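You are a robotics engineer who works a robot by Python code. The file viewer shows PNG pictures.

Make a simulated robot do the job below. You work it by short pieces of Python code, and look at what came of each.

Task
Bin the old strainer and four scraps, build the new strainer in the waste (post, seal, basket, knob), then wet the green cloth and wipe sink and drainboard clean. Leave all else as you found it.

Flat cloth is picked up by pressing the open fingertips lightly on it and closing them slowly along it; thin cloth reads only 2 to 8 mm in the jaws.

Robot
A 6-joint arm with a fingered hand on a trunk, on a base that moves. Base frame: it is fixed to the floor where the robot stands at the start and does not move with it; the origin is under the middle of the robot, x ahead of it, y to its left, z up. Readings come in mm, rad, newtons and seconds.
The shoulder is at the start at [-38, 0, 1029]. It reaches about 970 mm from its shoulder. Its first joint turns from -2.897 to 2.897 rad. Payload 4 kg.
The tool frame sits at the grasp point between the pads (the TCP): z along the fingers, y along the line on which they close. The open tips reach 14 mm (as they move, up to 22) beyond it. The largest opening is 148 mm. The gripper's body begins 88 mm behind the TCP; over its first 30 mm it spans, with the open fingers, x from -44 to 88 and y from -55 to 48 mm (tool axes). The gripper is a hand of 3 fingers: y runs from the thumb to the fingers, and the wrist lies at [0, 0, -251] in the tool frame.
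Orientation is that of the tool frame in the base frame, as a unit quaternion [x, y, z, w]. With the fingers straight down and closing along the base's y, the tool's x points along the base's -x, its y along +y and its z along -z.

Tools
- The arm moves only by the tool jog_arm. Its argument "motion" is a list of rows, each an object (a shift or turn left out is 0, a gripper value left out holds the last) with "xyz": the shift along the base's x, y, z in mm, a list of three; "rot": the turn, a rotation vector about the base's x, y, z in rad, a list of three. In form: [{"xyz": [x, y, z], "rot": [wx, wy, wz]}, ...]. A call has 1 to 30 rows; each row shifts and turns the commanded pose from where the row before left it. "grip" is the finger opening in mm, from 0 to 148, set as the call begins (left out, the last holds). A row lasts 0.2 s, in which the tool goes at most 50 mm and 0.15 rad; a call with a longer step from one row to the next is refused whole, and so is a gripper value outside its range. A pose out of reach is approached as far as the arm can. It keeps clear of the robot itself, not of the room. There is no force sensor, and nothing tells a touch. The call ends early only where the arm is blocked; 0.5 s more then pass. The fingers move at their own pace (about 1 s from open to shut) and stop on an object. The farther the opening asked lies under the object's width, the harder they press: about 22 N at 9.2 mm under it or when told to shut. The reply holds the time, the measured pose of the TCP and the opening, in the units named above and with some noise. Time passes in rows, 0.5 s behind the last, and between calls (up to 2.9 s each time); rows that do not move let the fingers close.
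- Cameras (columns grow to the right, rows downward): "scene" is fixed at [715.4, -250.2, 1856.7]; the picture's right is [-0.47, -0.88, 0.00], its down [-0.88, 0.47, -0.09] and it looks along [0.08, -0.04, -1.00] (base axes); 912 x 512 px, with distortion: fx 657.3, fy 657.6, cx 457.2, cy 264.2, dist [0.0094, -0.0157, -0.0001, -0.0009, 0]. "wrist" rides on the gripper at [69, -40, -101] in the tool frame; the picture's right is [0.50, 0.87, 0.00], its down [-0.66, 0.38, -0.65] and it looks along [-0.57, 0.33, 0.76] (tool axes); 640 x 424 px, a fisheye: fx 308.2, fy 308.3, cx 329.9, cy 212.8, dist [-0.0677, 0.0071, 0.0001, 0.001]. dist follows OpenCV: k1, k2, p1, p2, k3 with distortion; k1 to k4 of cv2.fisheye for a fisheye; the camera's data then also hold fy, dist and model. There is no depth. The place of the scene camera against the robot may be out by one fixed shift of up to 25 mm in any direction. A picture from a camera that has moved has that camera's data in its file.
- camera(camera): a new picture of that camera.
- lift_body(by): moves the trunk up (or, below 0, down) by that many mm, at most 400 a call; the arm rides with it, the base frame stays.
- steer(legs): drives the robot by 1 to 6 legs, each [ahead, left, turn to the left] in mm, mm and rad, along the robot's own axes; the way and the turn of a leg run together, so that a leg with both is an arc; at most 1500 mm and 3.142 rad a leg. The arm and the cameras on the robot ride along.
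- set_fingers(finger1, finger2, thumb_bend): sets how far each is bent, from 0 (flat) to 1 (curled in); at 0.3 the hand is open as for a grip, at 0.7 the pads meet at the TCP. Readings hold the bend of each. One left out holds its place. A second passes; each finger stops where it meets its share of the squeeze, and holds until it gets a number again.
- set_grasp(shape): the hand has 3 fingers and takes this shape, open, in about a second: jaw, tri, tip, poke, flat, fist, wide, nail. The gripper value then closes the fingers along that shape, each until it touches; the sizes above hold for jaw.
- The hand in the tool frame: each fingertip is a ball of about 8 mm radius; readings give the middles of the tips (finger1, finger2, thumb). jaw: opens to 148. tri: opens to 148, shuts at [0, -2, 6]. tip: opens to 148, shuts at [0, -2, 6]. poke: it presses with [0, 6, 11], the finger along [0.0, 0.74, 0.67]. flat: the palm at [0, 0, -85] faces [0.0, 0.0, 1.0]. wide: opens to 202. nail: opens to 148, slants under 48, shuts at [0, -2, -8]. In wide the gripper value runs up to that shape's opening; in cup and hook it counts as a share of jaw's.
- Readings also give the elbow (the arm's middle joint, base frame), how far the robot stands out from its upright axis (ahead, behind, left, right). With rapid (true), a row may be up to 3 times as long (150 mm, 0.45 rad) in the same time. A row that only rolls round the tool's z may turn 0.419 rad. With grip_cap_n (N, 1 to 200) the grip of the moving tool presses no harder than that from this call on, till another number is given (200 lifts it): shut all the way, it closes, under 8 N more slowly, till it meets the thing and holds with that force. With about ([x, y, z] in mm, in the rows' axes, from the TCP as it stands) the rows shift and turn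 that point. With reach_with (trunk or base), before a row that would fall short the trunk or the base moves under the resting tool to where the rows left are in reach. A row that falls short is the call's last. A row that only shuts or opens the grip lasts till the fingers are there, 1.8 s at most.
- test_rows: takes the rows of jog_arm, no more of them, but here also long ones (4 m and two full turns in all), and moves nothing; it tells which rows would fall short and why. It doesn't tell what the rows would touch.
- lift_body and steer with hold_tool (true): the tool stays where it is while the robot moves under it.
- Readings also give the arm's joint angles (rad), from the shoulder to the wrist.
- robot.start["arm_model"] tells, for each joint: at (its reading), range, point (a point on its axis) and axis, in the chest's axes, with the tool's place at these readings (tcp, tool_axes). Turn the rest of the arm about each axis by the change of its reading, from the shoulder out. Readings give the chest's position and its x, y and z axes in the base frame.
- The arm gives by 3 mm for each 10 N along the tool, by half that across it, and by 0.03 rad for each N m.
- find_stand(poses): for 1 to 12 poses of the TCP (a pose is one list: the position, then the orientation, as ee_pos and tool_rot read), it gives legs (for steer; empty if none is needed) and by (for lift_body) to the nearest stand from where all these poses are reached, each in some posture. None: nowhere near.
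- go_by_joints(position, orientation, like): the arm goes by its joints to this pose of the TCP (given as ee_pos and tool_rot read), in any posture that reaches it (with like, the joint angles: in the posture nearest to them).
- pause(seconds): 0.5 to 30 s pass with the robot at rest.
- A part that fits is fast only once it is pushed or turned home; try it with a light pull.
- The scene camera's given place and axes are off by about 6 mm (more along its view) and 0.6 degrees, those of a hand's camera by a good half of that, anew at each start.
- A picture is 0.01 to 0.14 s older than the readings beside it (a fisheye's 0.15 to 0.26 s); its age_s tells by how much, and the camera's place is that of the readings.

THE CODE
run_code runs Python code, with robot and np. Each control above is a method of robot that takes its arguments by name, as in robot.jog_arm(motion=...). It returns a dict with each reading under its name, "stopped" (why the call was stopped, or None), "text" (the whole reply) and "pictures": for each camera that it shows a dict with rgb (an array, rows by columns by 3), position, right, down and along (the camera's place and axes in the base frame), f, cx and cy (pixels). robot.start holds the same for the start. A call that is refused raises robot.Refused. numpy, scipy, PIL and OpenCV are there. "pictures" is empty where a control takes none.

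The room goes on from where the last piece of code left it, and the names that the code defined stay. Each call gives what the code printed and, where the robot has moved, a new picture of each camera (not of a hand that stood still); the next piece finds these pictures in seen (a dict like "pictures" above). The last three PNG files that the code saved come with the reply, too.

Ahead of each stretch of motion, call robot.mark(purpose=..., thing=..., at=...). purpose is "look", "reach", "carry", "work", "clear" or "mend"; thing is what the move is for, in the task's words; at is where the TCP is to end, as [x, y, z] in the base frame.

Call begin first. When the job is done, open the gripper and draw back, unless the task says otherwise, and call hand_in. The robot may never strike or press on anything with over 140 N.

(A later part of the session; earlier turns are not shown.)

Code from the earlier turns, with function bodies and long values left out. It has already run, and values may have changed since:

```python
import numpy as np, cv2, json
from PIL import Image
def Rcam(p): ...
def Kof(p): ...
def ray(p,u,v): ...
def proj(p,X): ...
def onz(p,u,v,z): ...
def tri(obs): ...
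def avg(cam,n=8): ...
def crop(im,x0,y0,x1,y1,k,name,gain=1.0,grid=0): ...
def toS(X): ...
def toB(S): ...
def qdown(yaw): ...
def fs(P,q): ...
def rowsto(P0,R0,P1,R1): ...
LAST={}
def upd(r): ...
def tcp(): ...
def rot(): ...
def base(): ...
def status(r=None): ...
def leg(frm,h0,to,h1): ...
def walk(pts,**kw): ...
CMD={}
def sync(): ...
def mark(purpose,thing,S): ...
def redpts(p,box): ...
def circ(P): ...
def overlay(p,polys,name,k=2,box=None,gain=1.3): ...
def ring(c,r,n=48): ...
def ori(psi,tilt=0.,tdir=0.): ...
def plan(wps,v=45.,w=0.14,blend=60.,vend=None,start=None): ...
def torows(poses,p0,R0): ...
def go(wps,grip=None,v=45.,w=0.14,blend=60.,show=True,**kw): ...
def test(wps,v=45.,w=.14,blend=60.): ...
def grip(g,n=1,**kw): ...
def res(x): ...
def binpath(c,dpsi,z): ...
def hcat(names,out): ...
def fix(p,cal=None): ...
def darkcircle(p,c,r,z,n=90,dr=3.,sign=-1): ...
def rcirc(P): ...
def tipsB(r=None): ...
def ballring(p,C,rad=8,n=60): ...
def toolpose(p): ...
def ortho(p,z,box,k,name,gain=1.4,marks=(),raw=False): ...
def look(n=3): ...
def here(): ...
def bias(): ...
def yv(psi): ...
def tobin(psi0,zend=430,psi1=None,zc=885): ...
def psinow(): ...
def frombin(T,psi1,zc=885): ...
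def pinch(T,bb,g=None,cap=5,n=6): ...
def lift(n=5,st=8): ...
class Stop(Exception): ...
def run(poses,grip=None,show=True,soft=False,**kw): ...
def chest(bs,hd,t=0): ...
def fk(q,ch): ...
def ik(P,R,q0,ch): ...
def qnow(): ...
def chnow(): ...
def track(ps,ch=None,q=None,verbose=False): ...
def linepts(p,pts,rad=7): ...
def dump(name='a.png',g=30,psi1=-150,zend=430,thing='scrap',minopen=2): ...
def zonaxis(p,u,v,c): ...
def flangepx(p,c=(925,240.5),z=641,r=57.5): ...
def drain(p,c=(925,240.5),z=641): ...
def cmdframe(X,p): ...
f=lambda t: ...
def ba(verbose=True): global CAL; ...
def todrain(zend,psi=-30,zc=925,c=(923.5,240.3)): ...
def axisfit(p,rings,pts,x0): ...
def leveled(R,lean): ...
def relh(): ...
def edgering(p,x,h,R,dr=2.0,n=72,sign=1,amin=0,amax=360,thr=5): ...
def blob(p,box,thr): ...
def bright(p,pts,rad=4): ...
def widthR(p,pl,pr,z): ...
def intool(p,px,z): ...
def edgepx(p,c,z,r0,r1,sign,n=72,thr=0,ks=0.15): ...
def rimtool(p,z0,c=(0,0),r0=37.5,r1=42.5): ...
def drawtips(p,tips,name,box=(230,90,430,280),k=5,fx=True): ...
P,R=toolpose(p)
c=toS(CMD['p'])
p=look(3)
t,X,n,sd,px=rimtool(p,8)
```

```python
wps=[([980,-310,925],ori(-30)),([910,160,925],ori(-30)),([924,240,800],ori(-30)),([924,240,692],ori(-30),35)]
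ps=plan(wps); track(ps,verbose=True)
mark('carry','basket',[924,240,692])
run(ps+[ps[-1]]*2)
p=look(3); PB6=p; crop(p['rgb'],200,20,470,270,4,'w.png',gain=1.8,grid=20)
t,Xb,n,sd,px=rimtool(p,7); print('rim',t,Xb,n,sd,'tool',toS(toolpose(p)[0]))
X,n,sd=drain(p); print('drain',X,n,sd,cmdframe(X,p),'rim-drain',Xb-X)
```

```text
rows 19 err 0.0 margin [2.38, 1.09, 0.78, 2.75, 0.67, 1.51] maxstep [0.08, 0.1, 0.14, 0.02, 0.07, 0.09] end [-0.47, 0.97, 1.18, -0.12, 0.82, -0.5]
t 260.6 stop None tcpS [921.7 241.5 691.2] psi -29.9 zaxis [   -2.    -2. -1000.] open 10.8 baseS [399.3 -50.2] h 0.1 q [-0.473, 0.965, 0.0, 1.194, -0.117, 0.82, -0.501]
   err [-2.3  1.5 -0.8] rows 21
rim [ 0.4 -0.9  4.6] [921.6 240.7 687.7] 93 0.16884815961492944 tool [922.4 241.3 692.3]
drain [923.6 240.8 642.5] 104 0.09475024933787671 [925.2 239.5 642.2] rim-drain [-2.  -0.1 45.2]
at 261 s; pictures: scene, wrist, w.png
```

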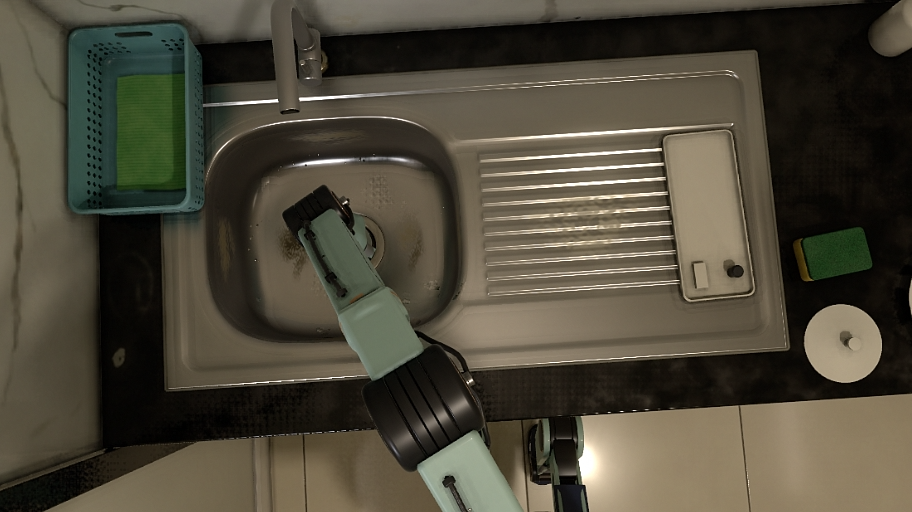

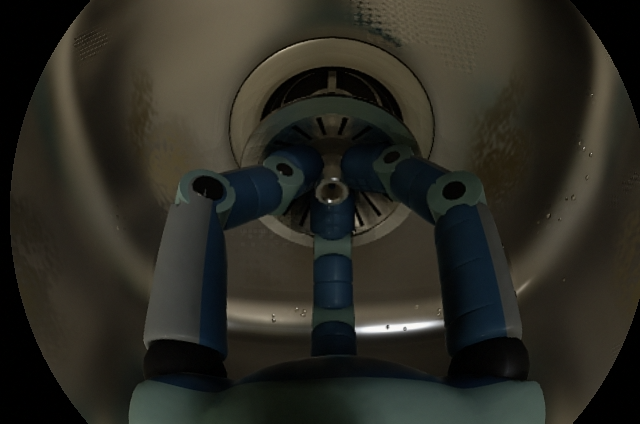

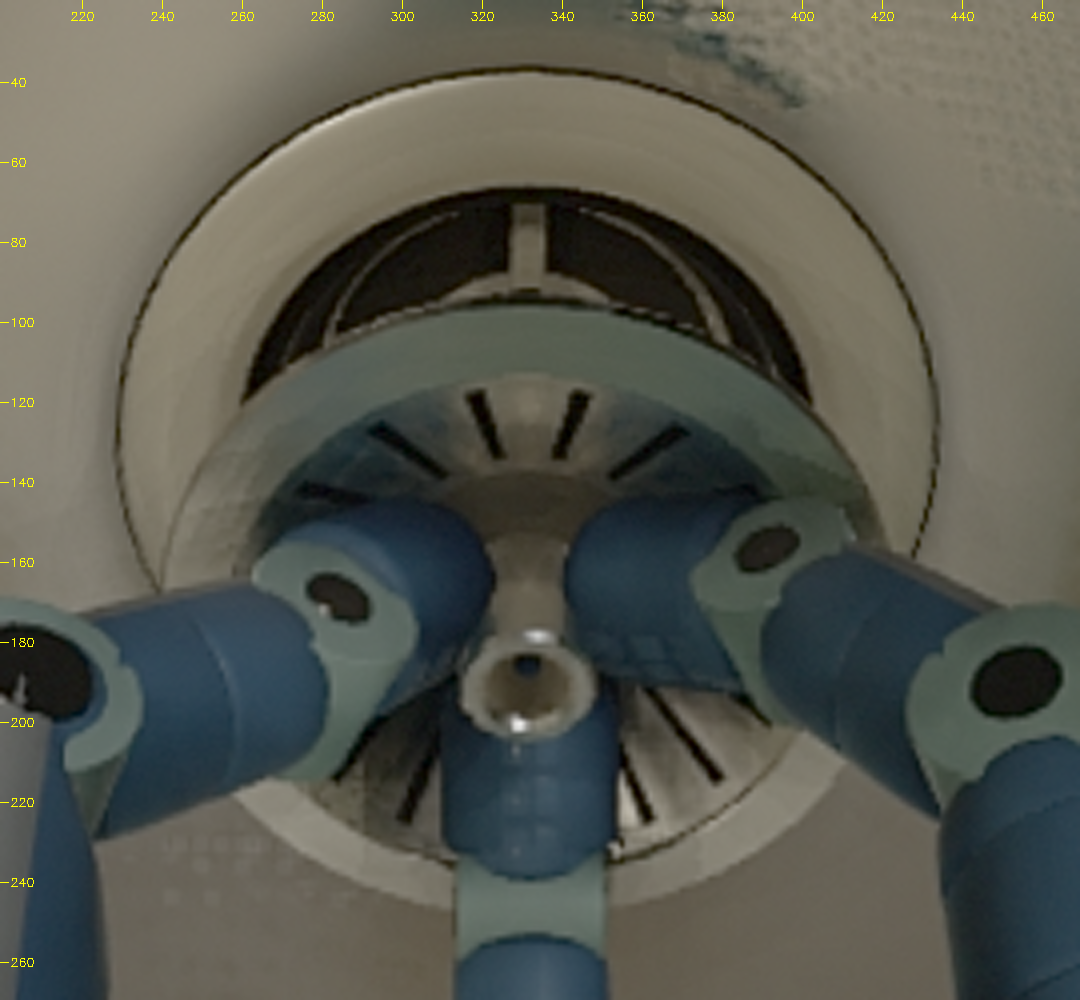

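```python
c=toS(CMD['p'])+[1.3,-0.4,0]
mark('carry','basket',[c[0],c[1],669])
ps=plan([([c[0],c[1],681],ori(-30),6),([c[0],c[1],669],ori(-30),4)],blend=1)
run(ps+[ps[-1]]*2,grip=0,grip_cap_n=9)
print(LAST['fingertips'])
p=look(3); PB7=p; crop(p['rgb'],200,20,470,270,4,'w.png',gain=1.8,grid=20)
t,Xb,n,sd,px=rimtool(p,7); print('rim',t,Xb,n,sd,'tool',toS(toolpose(p)[0]))
X,n,sd=drain(p); print('drain',X,n,sd,cmdframe(X,p),'rim-drain',Xb-X)
```

```text
t 262.3 stop None tcpS [924.5 238.6 669.1] psi -29.9 zaxis [   -2.    -2. -1000.] open 11.0 baseS [399.3 -50.2] h 0.1 q [-0.466, 1.014, 0.0, 1.164, -0.119, 0.799, -0.506]
   err [-0.8 -1.   0.1] rows 8
[[11.0, 6.2, 5.6], [-9.1, 4.5, 5.2], [0.4, -13.8, 5.0]]
rim [-1.2  0.1  6.7] [926.  239.6 660.8] 87 0.5993044564808784 tool [924.8 240.1 667.5]
drain [924.  241.4 641.3] 104 0.08212424695450907 [924.4 240.9 642.8] rim-drain [ 2.  -1.8 19.6]
at 262 s; pictures: scene, wrist, w.png
```

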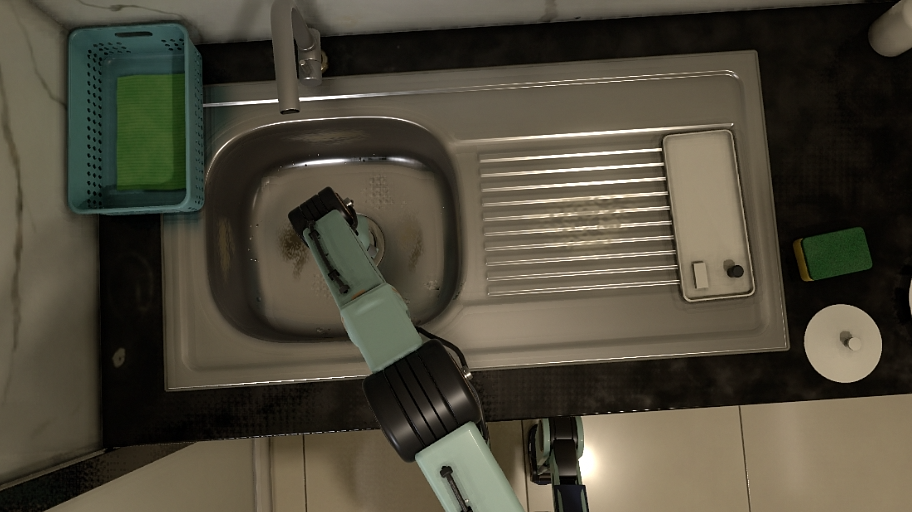

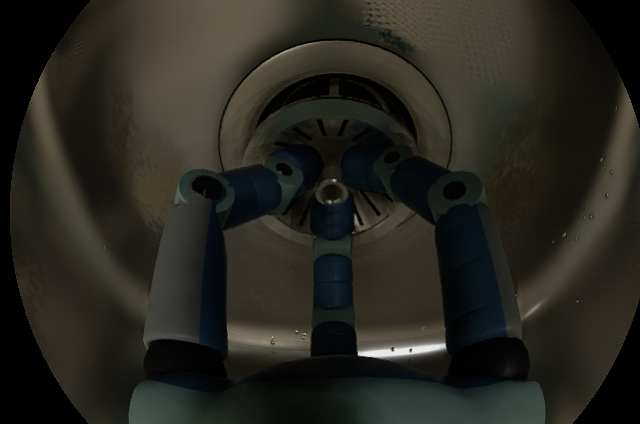

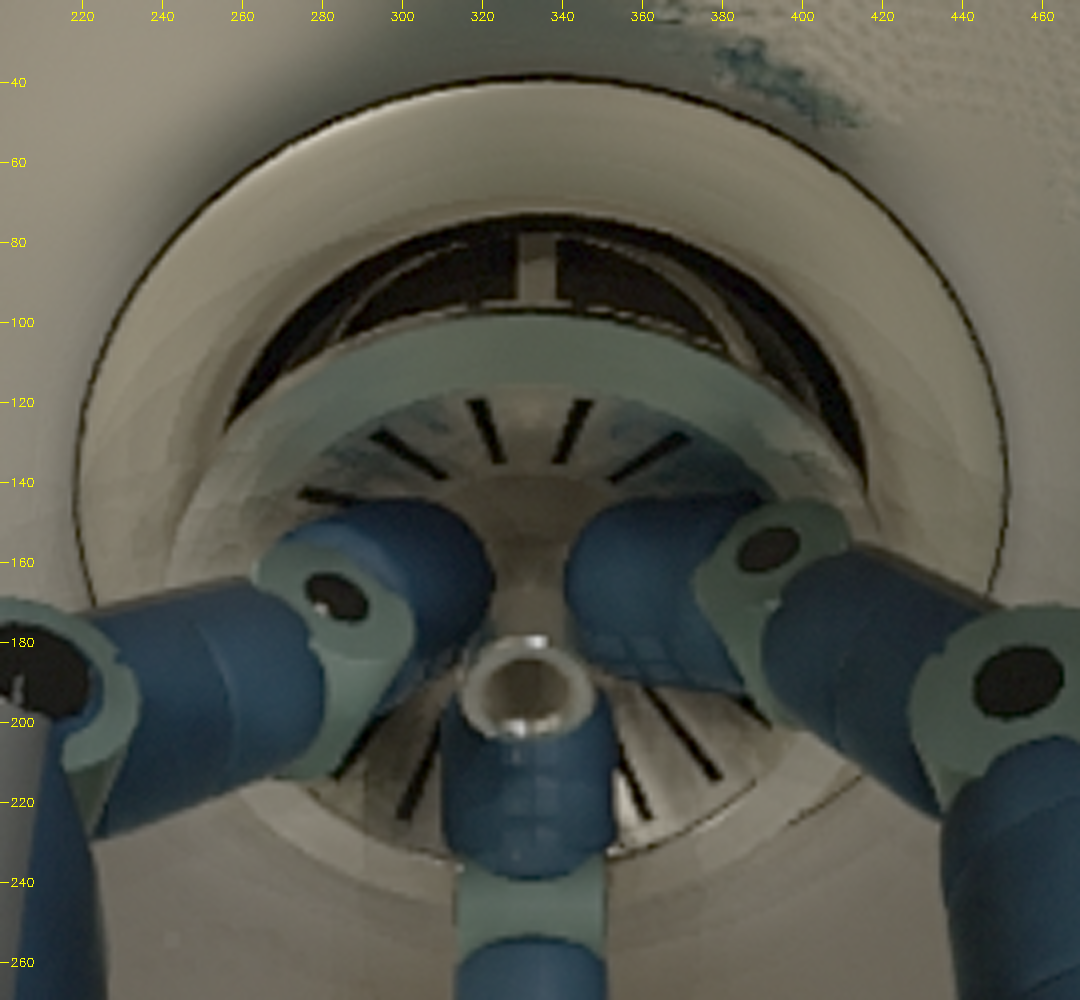

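```python
c=toS(CMD['p'])+[-0.6,1.2,0]
mark('carry','basket',[c[0],c[1],650])
ps=plan([([c[0],c[1],650],ori(-30),5)],blend=1)
run(ps+[ps[-1]]*2)
print(LAST['fingertips'])
p=look(3); PB8=p; crop(p['rgb'],200,40,470,290,4,'w.png',gain=1.8,grid=20)
t,Xb,n,sd,px=rimtool(p,7); print('rim',t,Xb,n,sd,'tool',toS(toolpose(p)[0]))
X,n,sd=drain(p); print('drain',X,n,sd,cmdframe(X,p),'rim-drain',Xb-X)
```

```text
t 263.8 stop None tcpS [923.8 240.3 650.3] psi -29.9 zaxis [   -2.    -2. -1000.] open 11.0 baseS [399.3 -50.2] h 0.1 q [-0.466, 1.052, 0.0, 1.143, -0.12, 0.784, -0.503]
   err [-0.9 -0.5  0.3] rows 7
[[11.0, 6.2, 5.6], [-9.1, 4.5, 5.2], [0.4, -13.8, 5.0]]
rim [-0.6 -0.2  6.2] [924.9 240.  642.6] 86 0.18262099804852414 tool [924.5 240.5 648.8]
drain [924.3 240.1 640.2] 133 0.14631933379492584 [924.5 240.4 641.3] rim-drain [ 0.6 -0.1  2.5]
at 264 s; pictures: scene, wrist, w.png
```

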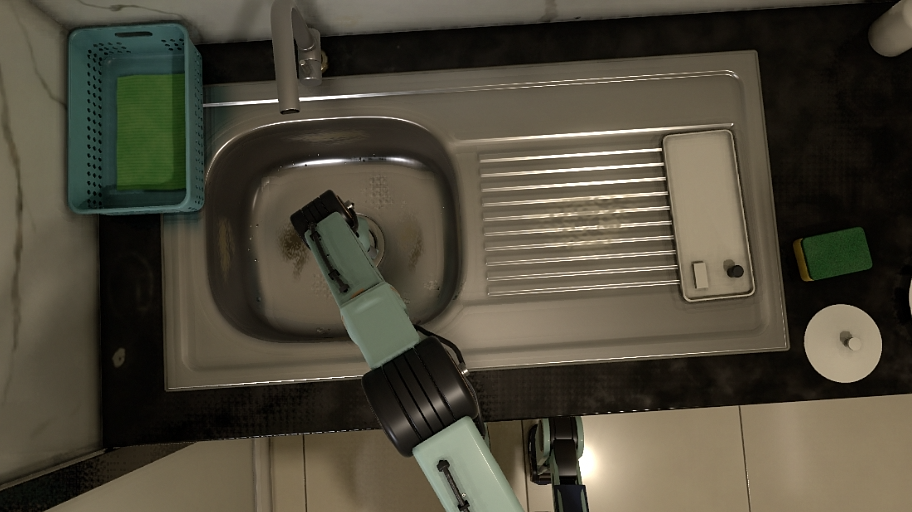

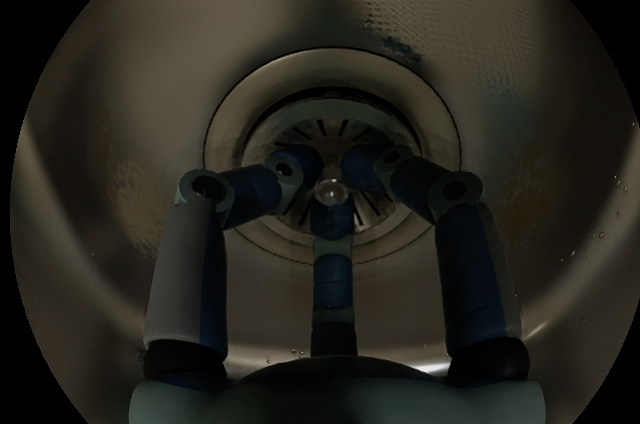

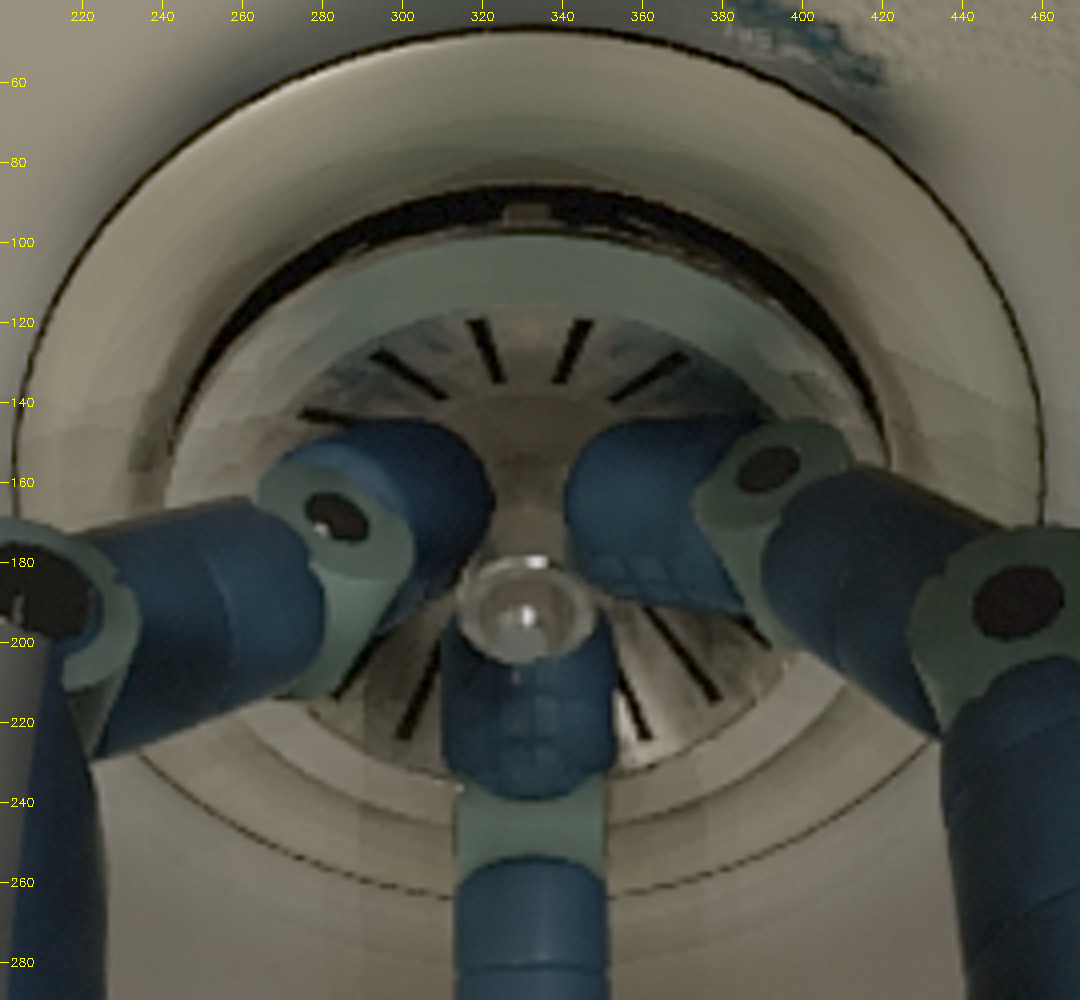

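```python
c=toS(CMD['p'])+[-0.3,0,0]
mark('carry','basket',[c[0],c[1],640])
ps=plan([([c[0],c[1],640],ori(-30),4)],blend=1)
run(ps+[ps[-1]]*2)
print(LAST['fingertips'])
p=look(3); PB9=p; crop(p['rgb'],190,40,480,300,3.6,'w.png',gain=1.8,grid=20)
t,Xb,n,sd,px=rimtool(p,7); print('rim',t,Xb,n,sd,'tool',toS(toolpose(p)[0]))
X,n,sd=drain(p); print('drain',X,n,sd,cmdframe(X,p),'rim-drain',Xb-X)
```

```text
t 265.1 stop None tcpS [922.3 241.8 640.2] psi -29.9 zaxis [   -2.    -2. -1000.] open 11.0 baseS [399.3 -50.2] h 0.1 q [-0.466, 1.072, 0.0, 1.134, -0.122, 0.771, -0.501]
   err [-2.1  1.   0.2] rows 6
[[11.0, 6.2, 5.6], [-9.1, 4.5, 5.2], [0.4, -13.8, 5.0]]
rim [-1.  -0.   6.5] [925.5 240.3 632.3] 88 0.18941261834265383 tool [924.7 240.8 638.9]
drain [925.7 240.8 640.7] 124 0.1275843574885493 [925.4 240.7 641.8] rim-drain [-0.1 -0.4 -8.3]
at 265 s; pictures: scene, wrist, w.png
```

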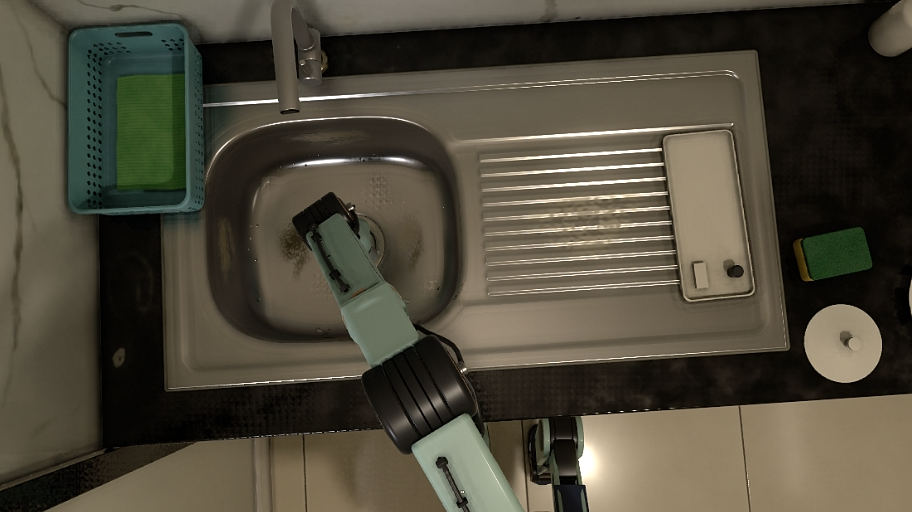

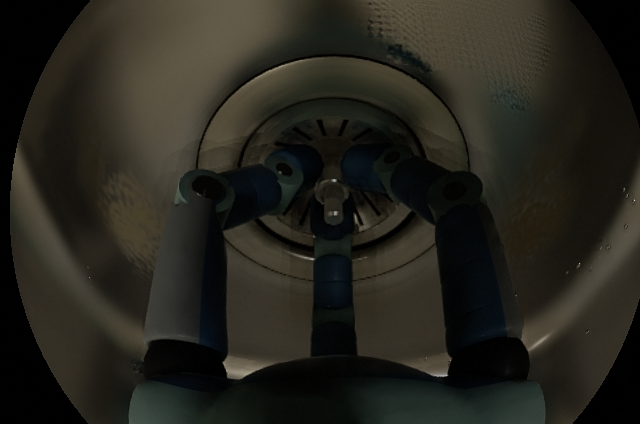

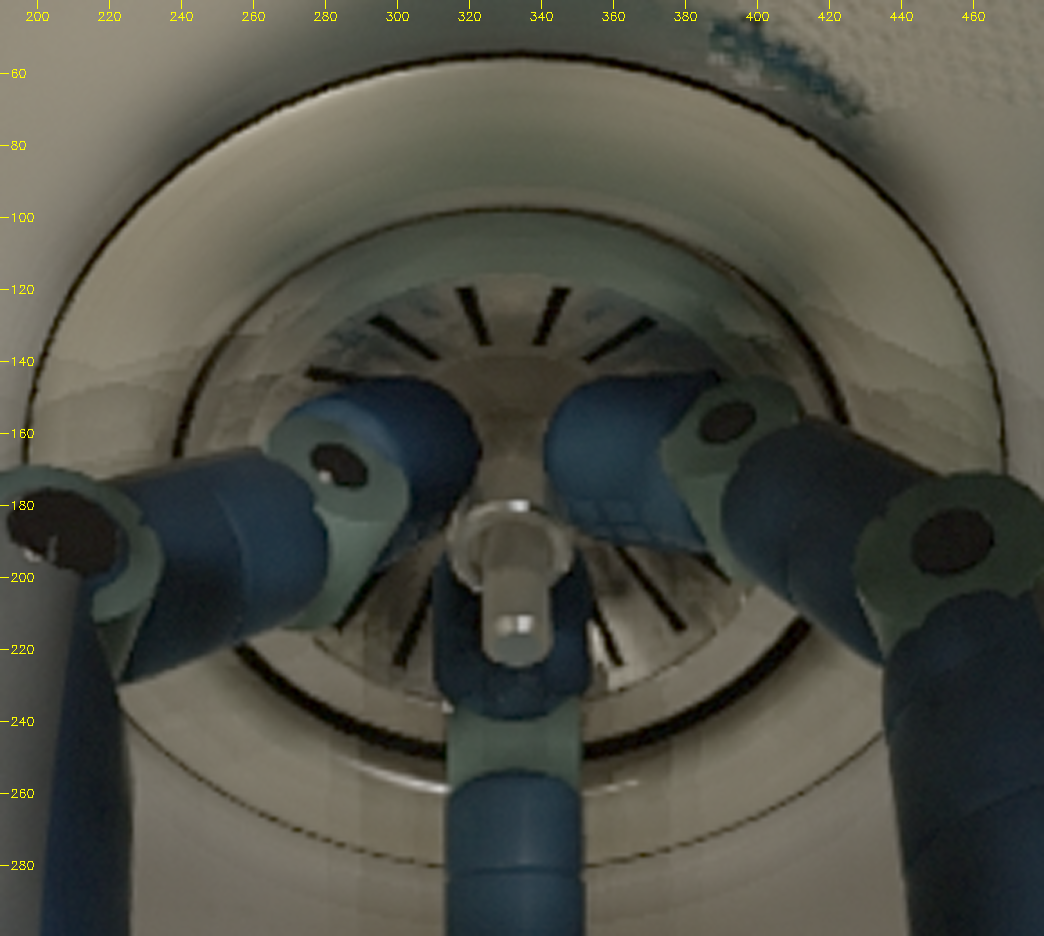

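```python
c=toS(CMD['p'])
mark('clear','basket',[c[0],c[1],680])
grip(18,n=3,grip_cap_n=200)
ps=plan([([c[0],c[1],680],ori(-30),12)])
run(ps+[ps[-1]]*1)
p=look(3); PB10=p; crop(p['rgb'],200,30,470,260,4,'w.png',gain=1.8,grid=20)
X,n,sd=drain(p); print('drain',X,n,sd,cmdframe(X,p))
px=edgepx(p,X[:2],X[2]-10,37,42.5,0,thr=.5,n=120)
F=fix(p);o=toS(F['position']); cc,rr,sd=rcirc(toS([onz(F,*q,X[2]-10) for q in px])); Xb=o+(np.r_[cc,X[2]-10]-o)*40/rr
print(Xb-X,rr,sd)
```

```text
open 17.9 [[12.7, 8.2, 6.5], [-10.8, 6.5, 5.6], [0.1, -16.6, 5.9]] [0.66, 0.68, 0.64] None
t 268.1 stop None tcpS [924.  240.9 679.1] psi -29.9 zaxis [   -2.    -2. -1000.] open 16.6 baseS [399.3 -50.2] h 0.1 q [-0.469, 0.993, 0.0, 1.175, -0.119, 0.812, -0.503]
   err [-0.4  0.1 -0.9] rows 6
drain [924.  240.6 640.8] 131 0.11280080014635124 [924.  240.7 642.3]
[ -0.2  -0.4 -10.7] 39.82645933399593 0.31845058807717
at 268 s; pictures: scene, wrist, w.png
```

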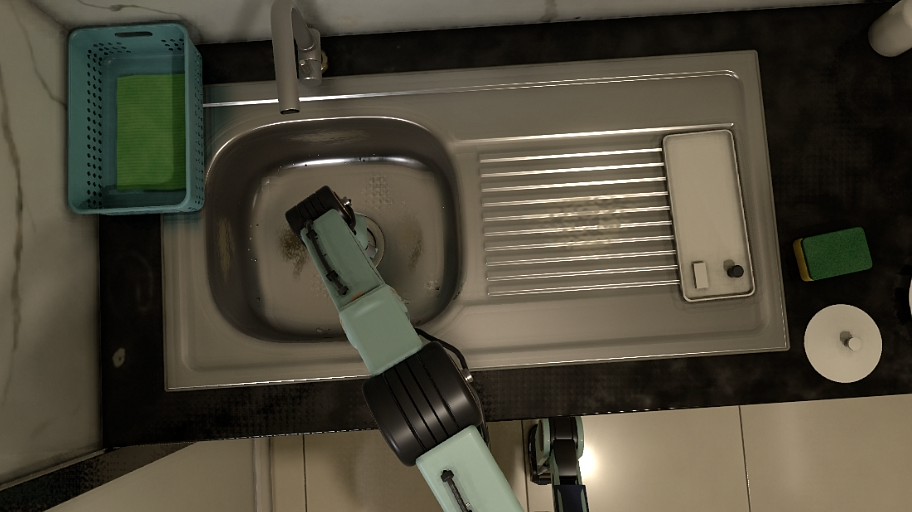

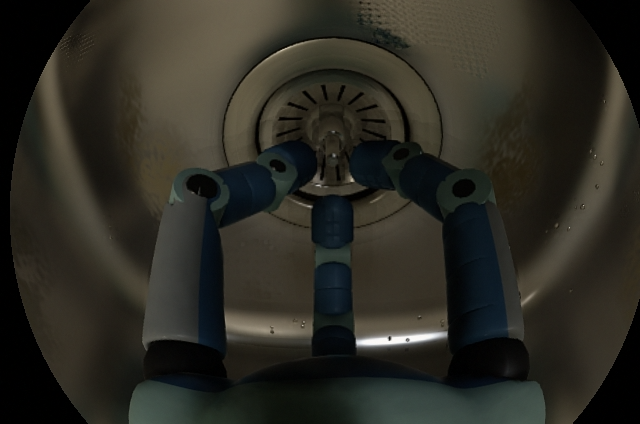

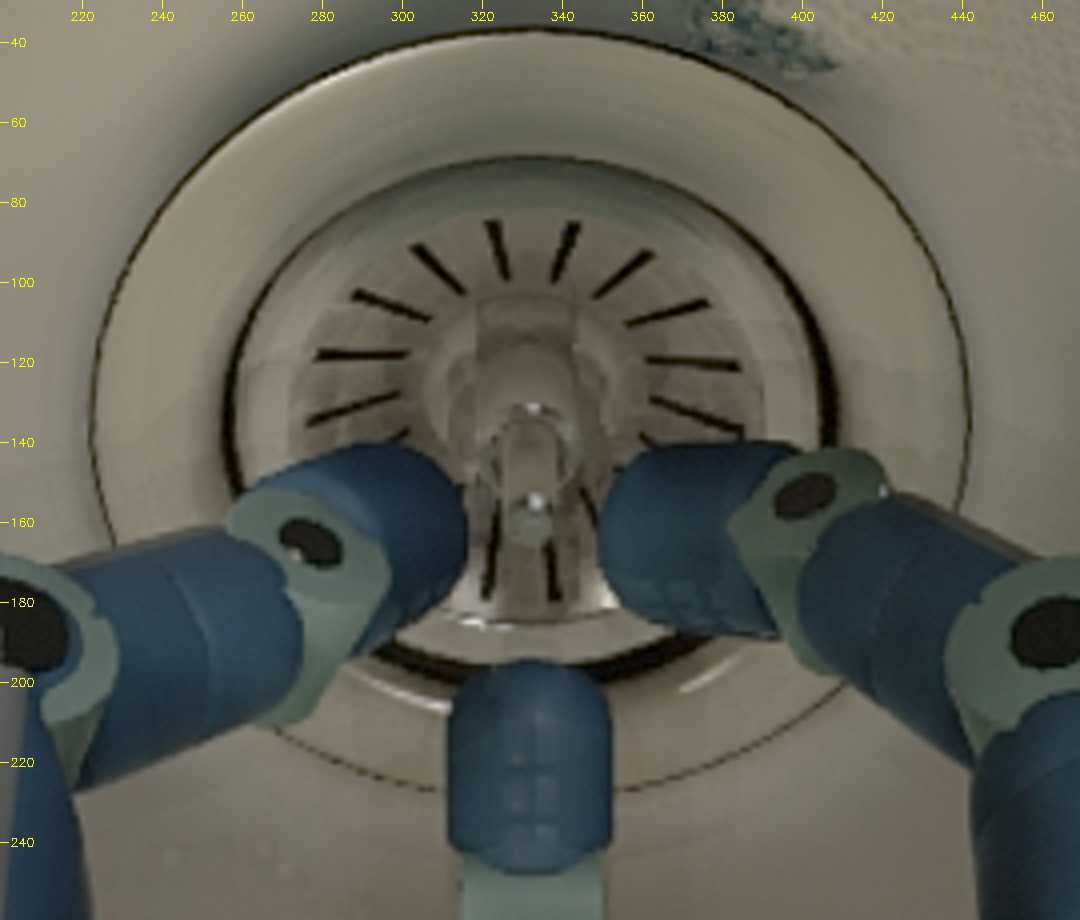

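```python
c=toS(CMD['p'])
wps=[([c[0],c[1],790],ori(-32)),([895,150,912],ori(-40)),([823,-340,912],ori(-60)),([821,-368,882],ori(-60),25)]
ps=plan(wps); track(ps,verbose=True)
mark('reach','knob',[821,-368,882])
run(ps+[ps[-1]]*2,grip=32)
print(LAST['fingertips'])
p=look(3); PK2=p
crop(p['rgb'],250,90,420,240,6,'w.png',gain=1.5,grid=20)
ortho(p,851,(770,860,-410,-320),10,'o.png',gain=1.5)
```

```text
rows 20 err 0.0 margin [2.23, 1.11, 0.8, 2.73, 1.0, 1.78] maxstep [0.09, 0.09, 0.08, 0.02, 0.06, 0.07] end [0.63, 0.49, 1.55, 0.14, 0.95, -1.23]
t 272.6 stop None tcpS [ 820.4 -370.1  880.7] psi -60.0 zaxis [   -3.     3. -1000.] open 30.6 baseS [399.3 -50.2] h 0.1 q [0.639, 0.497, 0.0, 1.541, 0.138, 0.962, -1.232]
   err [-0.6 -2.1 -1.3] rows 22
[[20.9, 12.2, 5.6], [-19.7, 11.9, 5.7], [-0.3, -24.0, 5.6]]
at 273 s; pictures: scene, wrist, w.png, o.png
```

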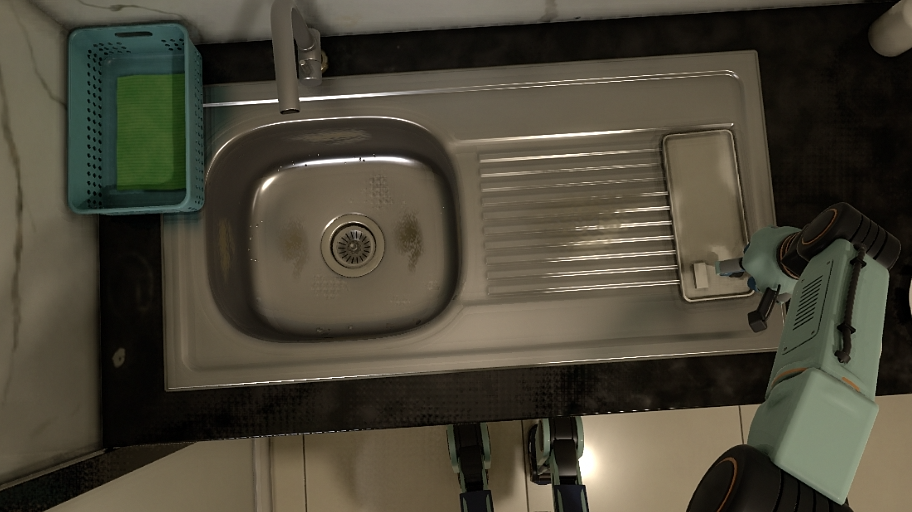

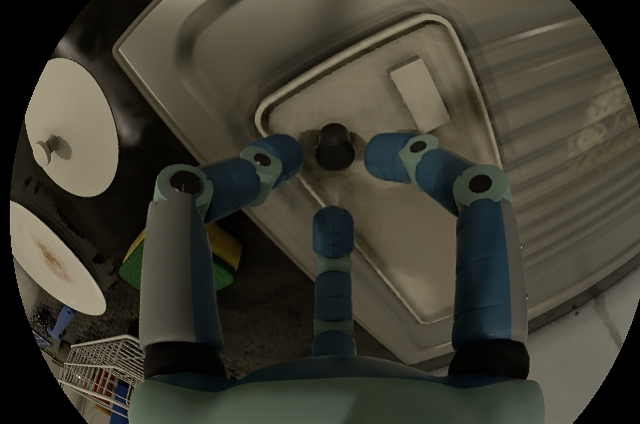

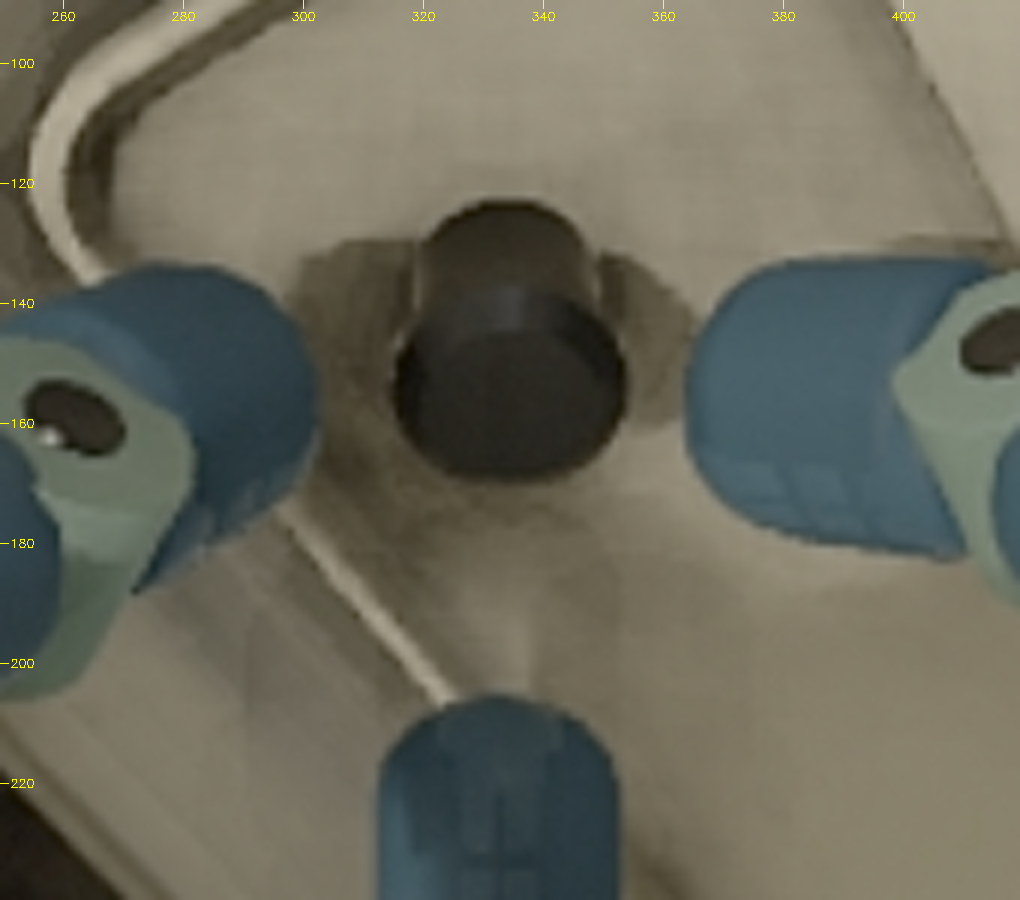

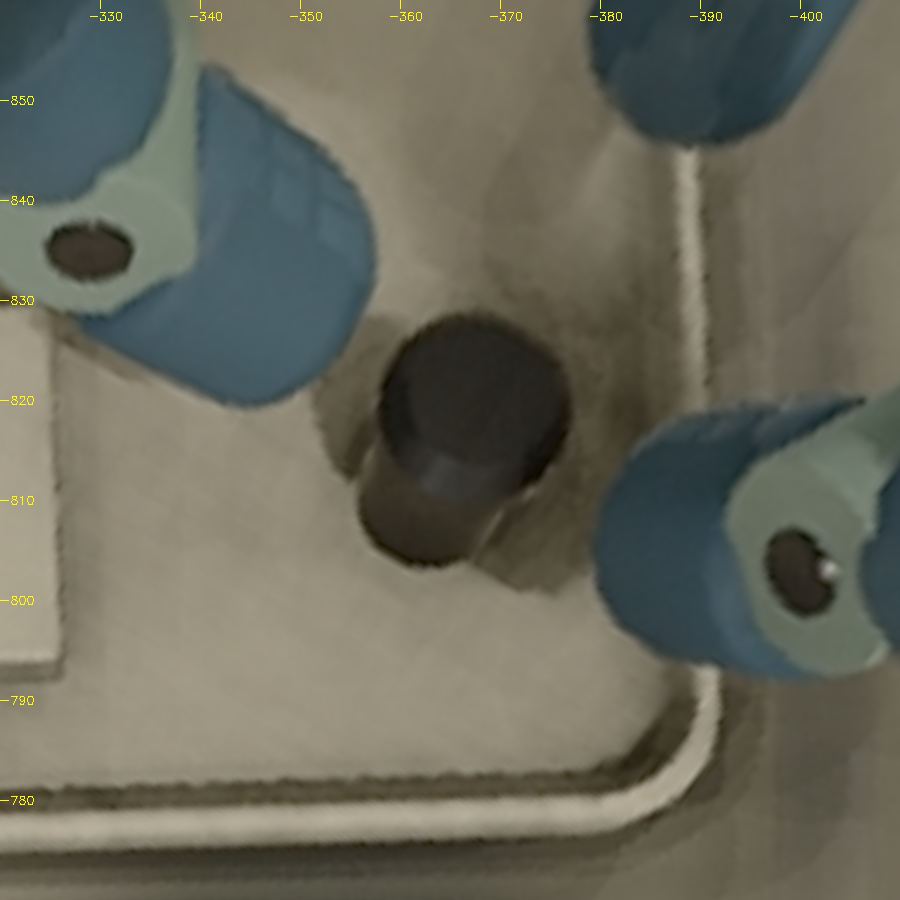

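```python
P,R=toolpose(p); K=np.array([819.0,-367.4,851]); kt=R.inv().apply(toB(K)-P); print('knob in tool',kt,toS(P))
dd=toS(R.apply([kt[0]+2.2,kt[1]-1.5,0])); c=toS(CMD['p'])+dd; c[2]=856.5+(toS(CMD['p'])[2]-toS(P)[2])*0.5; print(c)
mark('reach','knob',c)
ps=plan([([c[0],c[1],870],ori(-60),8),(c,ori(-60),6)],blend=2)
run(ps+[ps[-1]]*2,grip=28)
print(LAST['fingertips'])
p=look(3); PK3=p
crop(p['rgb'],250,110,420,260,6,'w.png',gain=1.5,grid=20)
```

```text
knob in tool [ 1.2  0.4 29.6] [ 819.3 -368.7  880.6]
[ 818.3 -365.7  857.2]
t 274.1 stop None tcpS [ 817.1 -366.3  856.7] psi -60.0 zaxis [   -3.     3. -1000.] open 27.7 baseS [399.3 -50.2] h 0.1 q [0.632, 0.52, 0.0, 1.58, 0.141, 0.897, -1.234]
   err [-1.2 -0.6 -0.5] rows 7
[[19.0, 11.1, 6.2], [-19.1, 10.5, 5.9], [0.0, -21.7, 5.7]]
at 274 s; pictures: scene, wrist, w.png
```

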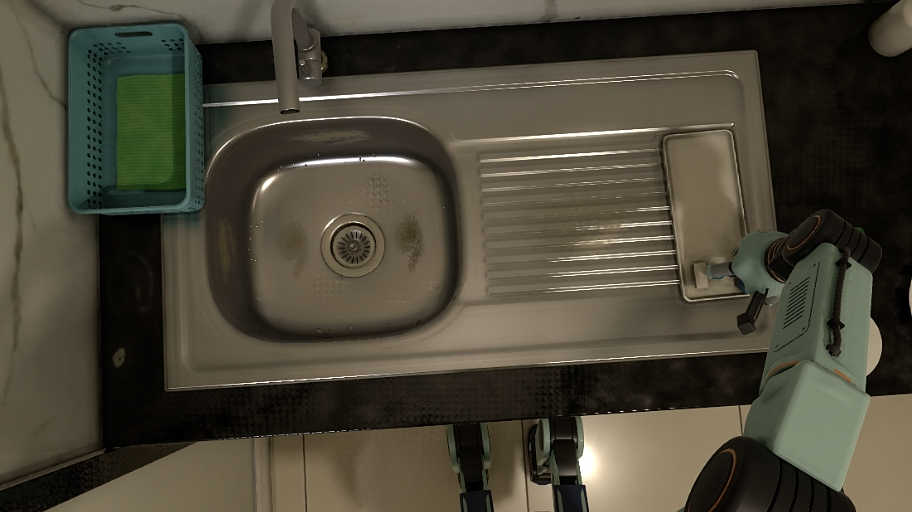

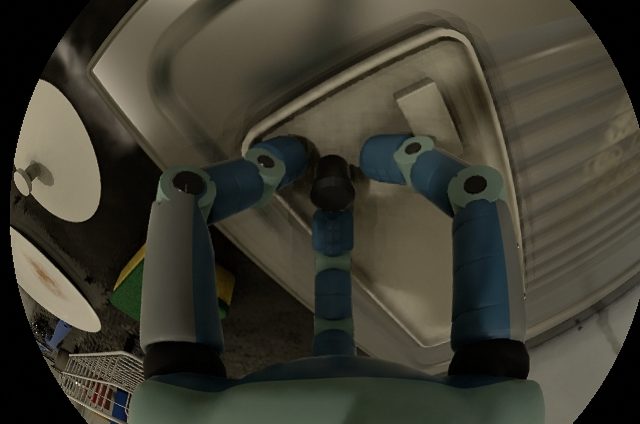

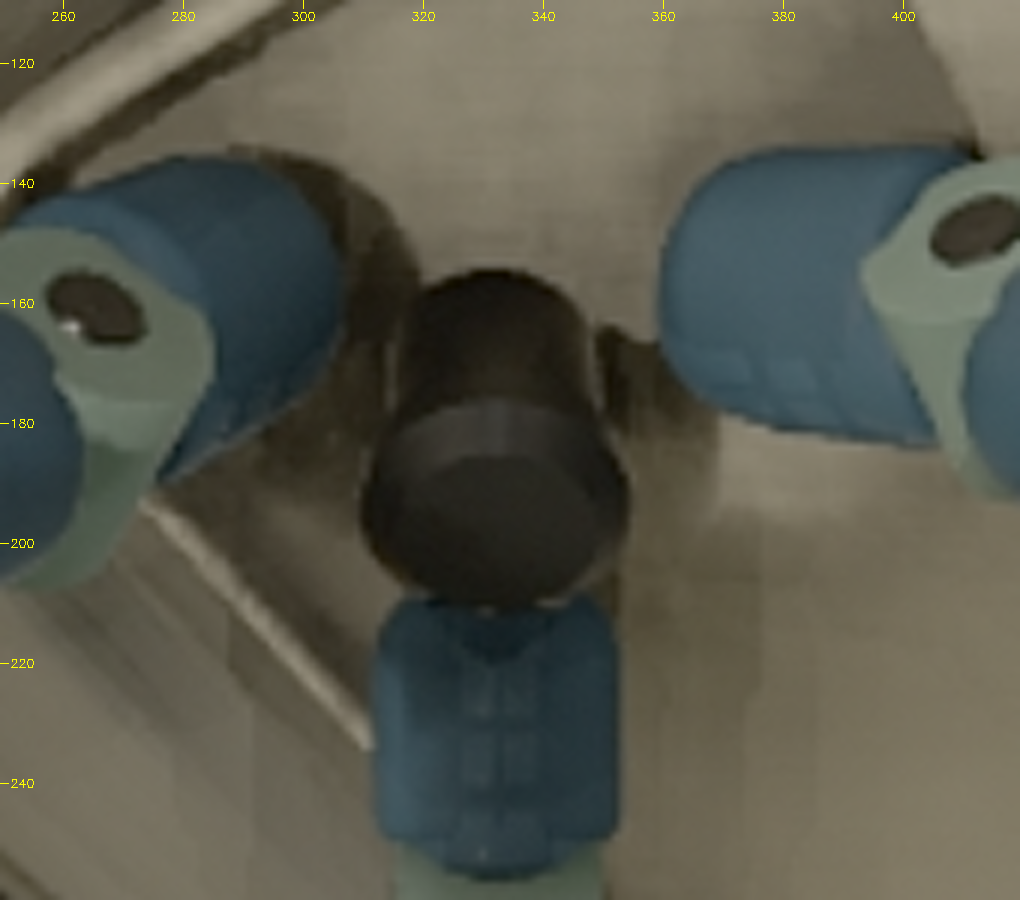

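```python
grip(0,n=4,grip_cap_n=16)
c=toS(CMD['p']); mark('carry','knob',c+[0,0,32])
lift(4,8)
p=look(3); PK4=p
crop(p['rgb'],250,110,420,260,6,'w.png',gain=1.7,grid=20)
```

```text
open 11.3 [[11.8, 7.1, 5.6], [-10.3, 6.0, 5.2], [-0.5, -12.9, 5.4]] [0.68, 0.68, 0.67] None
lifted 11.3 [[11.8, 7.1, 5.6], [-10.3, 6.0, 5.2], [-0.5, -12.9, 5.4]]
at 277 s; pictures: scene, wrist, w.png
```

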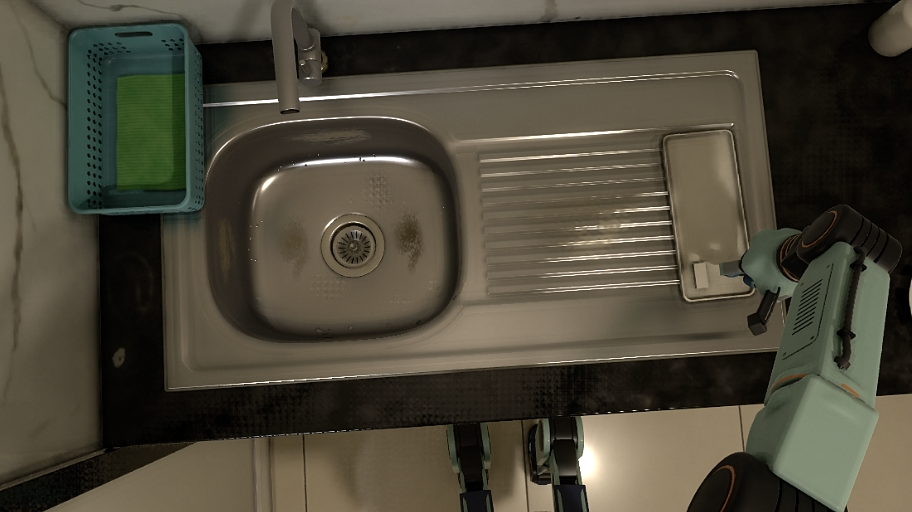

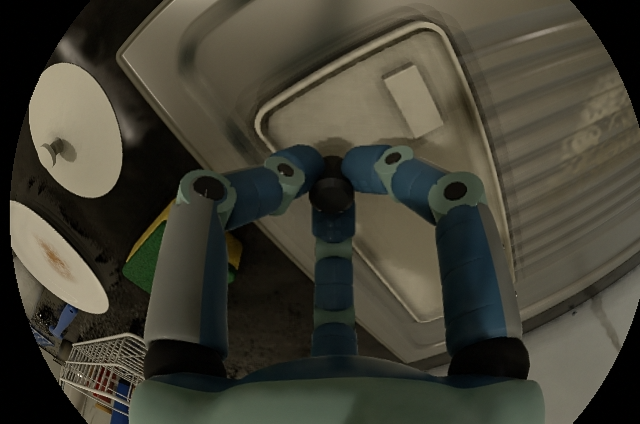

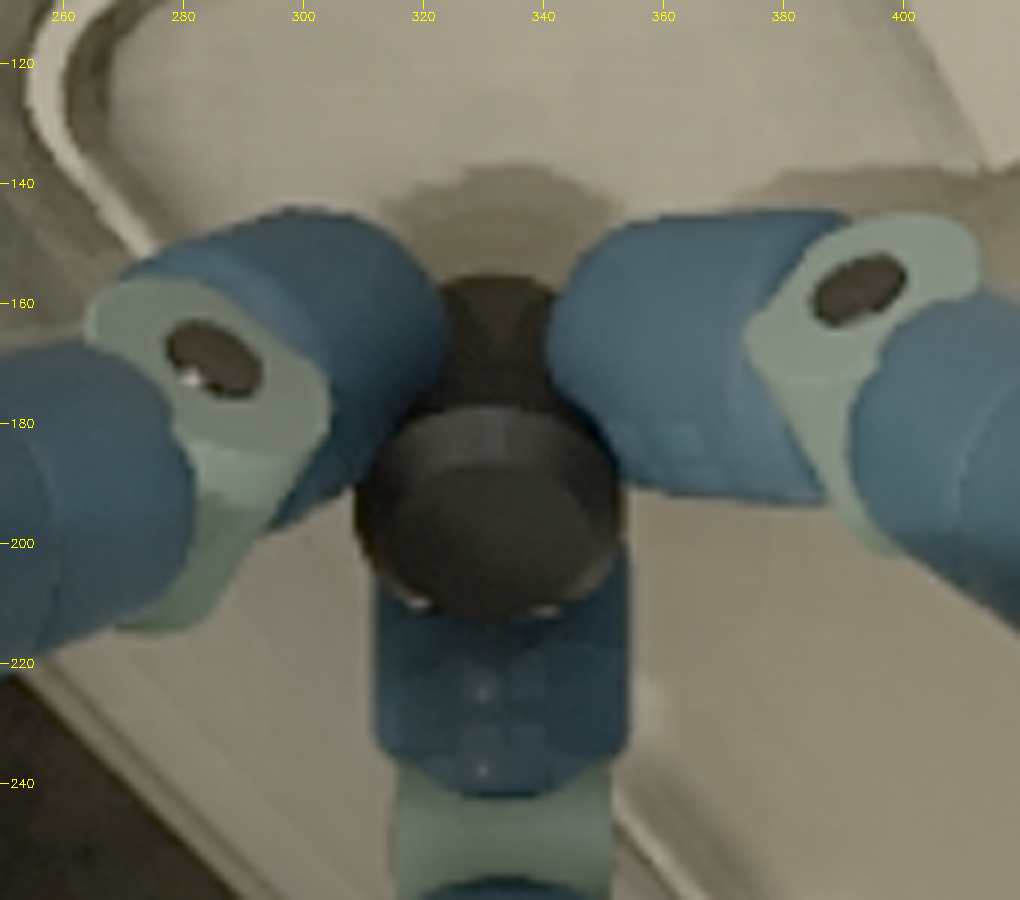

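```python
for z in (20,22,24,26,28): print(z,intool(PK4,(332.5,155.3),z)-7.8*np.array([.866,-.5,0]), intool(PK3,(331.8,154.3),z)-7.8*np.array([.866,-.5,0]))
P,R=toolpose(PK3); print('by world',R.inv().apply(toB([819,-367.4,830.5])-P))
off=toS(ori(-60).apply([-1.65,0.9,0])); tgt=np.array([924.6,240.4,690])-off; tgt[2]=690; print(tgt)
wps=[([825,-345,920],ori(-60)),([900,160,920],ori(-60)),([tgt[0],tgt[1],800],ori(-60)),(tgt,ori(-60),35)]
ps=plan(wps); track(ps,verbose=True)
mark('carry','knob',tgt)
run(ps+[ps[-1]]*2)
p=look(3); PK5=p
crop(p['rgb'],270,90,400,230,7,'w.png',gain=2.0,grid=10)
X,n,sd=drain(p); P,R=toolpose(p); print('drain',X,n,sd,cmdframe(X,p),'in tool',R.inv().apply(toB(X)-P))
```

```text
20 [-1.9  1.  20. ] [-1.6  0.4 20. ]
22 [-2.9  1.5 22. ] [-2.6  1.  22. ]
24 [-3.9  2.1 24. ] [-3.6  1.6 24. ]
26 [-4.9  2.7 26. ] [-4.5  2.2 26. ]
28 [-5.8  3.3 28. ] [-5.5  2.7 28. ]
by world [-1.8  0.6 26.1]
[923.  241.4 690. ]
rows 20 err 0.0 margin [2.25, 1.09, 0.83, 2.73, 0.96, 1.81] maxstep [0.09, 0.09, 0.08, 0.02, 0.05, 0.1] end [-0.47, 0.97, 1.18, -0.12, 0.82, 0.03]
t 281.6 stop None tcpS [921.  241.6 688.2] psi -60.0 zaxis [   -3.     3. -1000.] open 13.3 baseS [399.3 -50.2] h 0.1 q [-0.473, 0.972, 0.0, 1.19, -0.112, 0.817, 0.021]
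   err [-2.   0.3 -1.8] rows 22
drain [924.9 240.2 641.1] 124 0.10881276829743898 [924.2 239.8 643.4] in tool [-2.1  0.3 46.6]
at 282 s; pictures: scene, wrist, w.png
```

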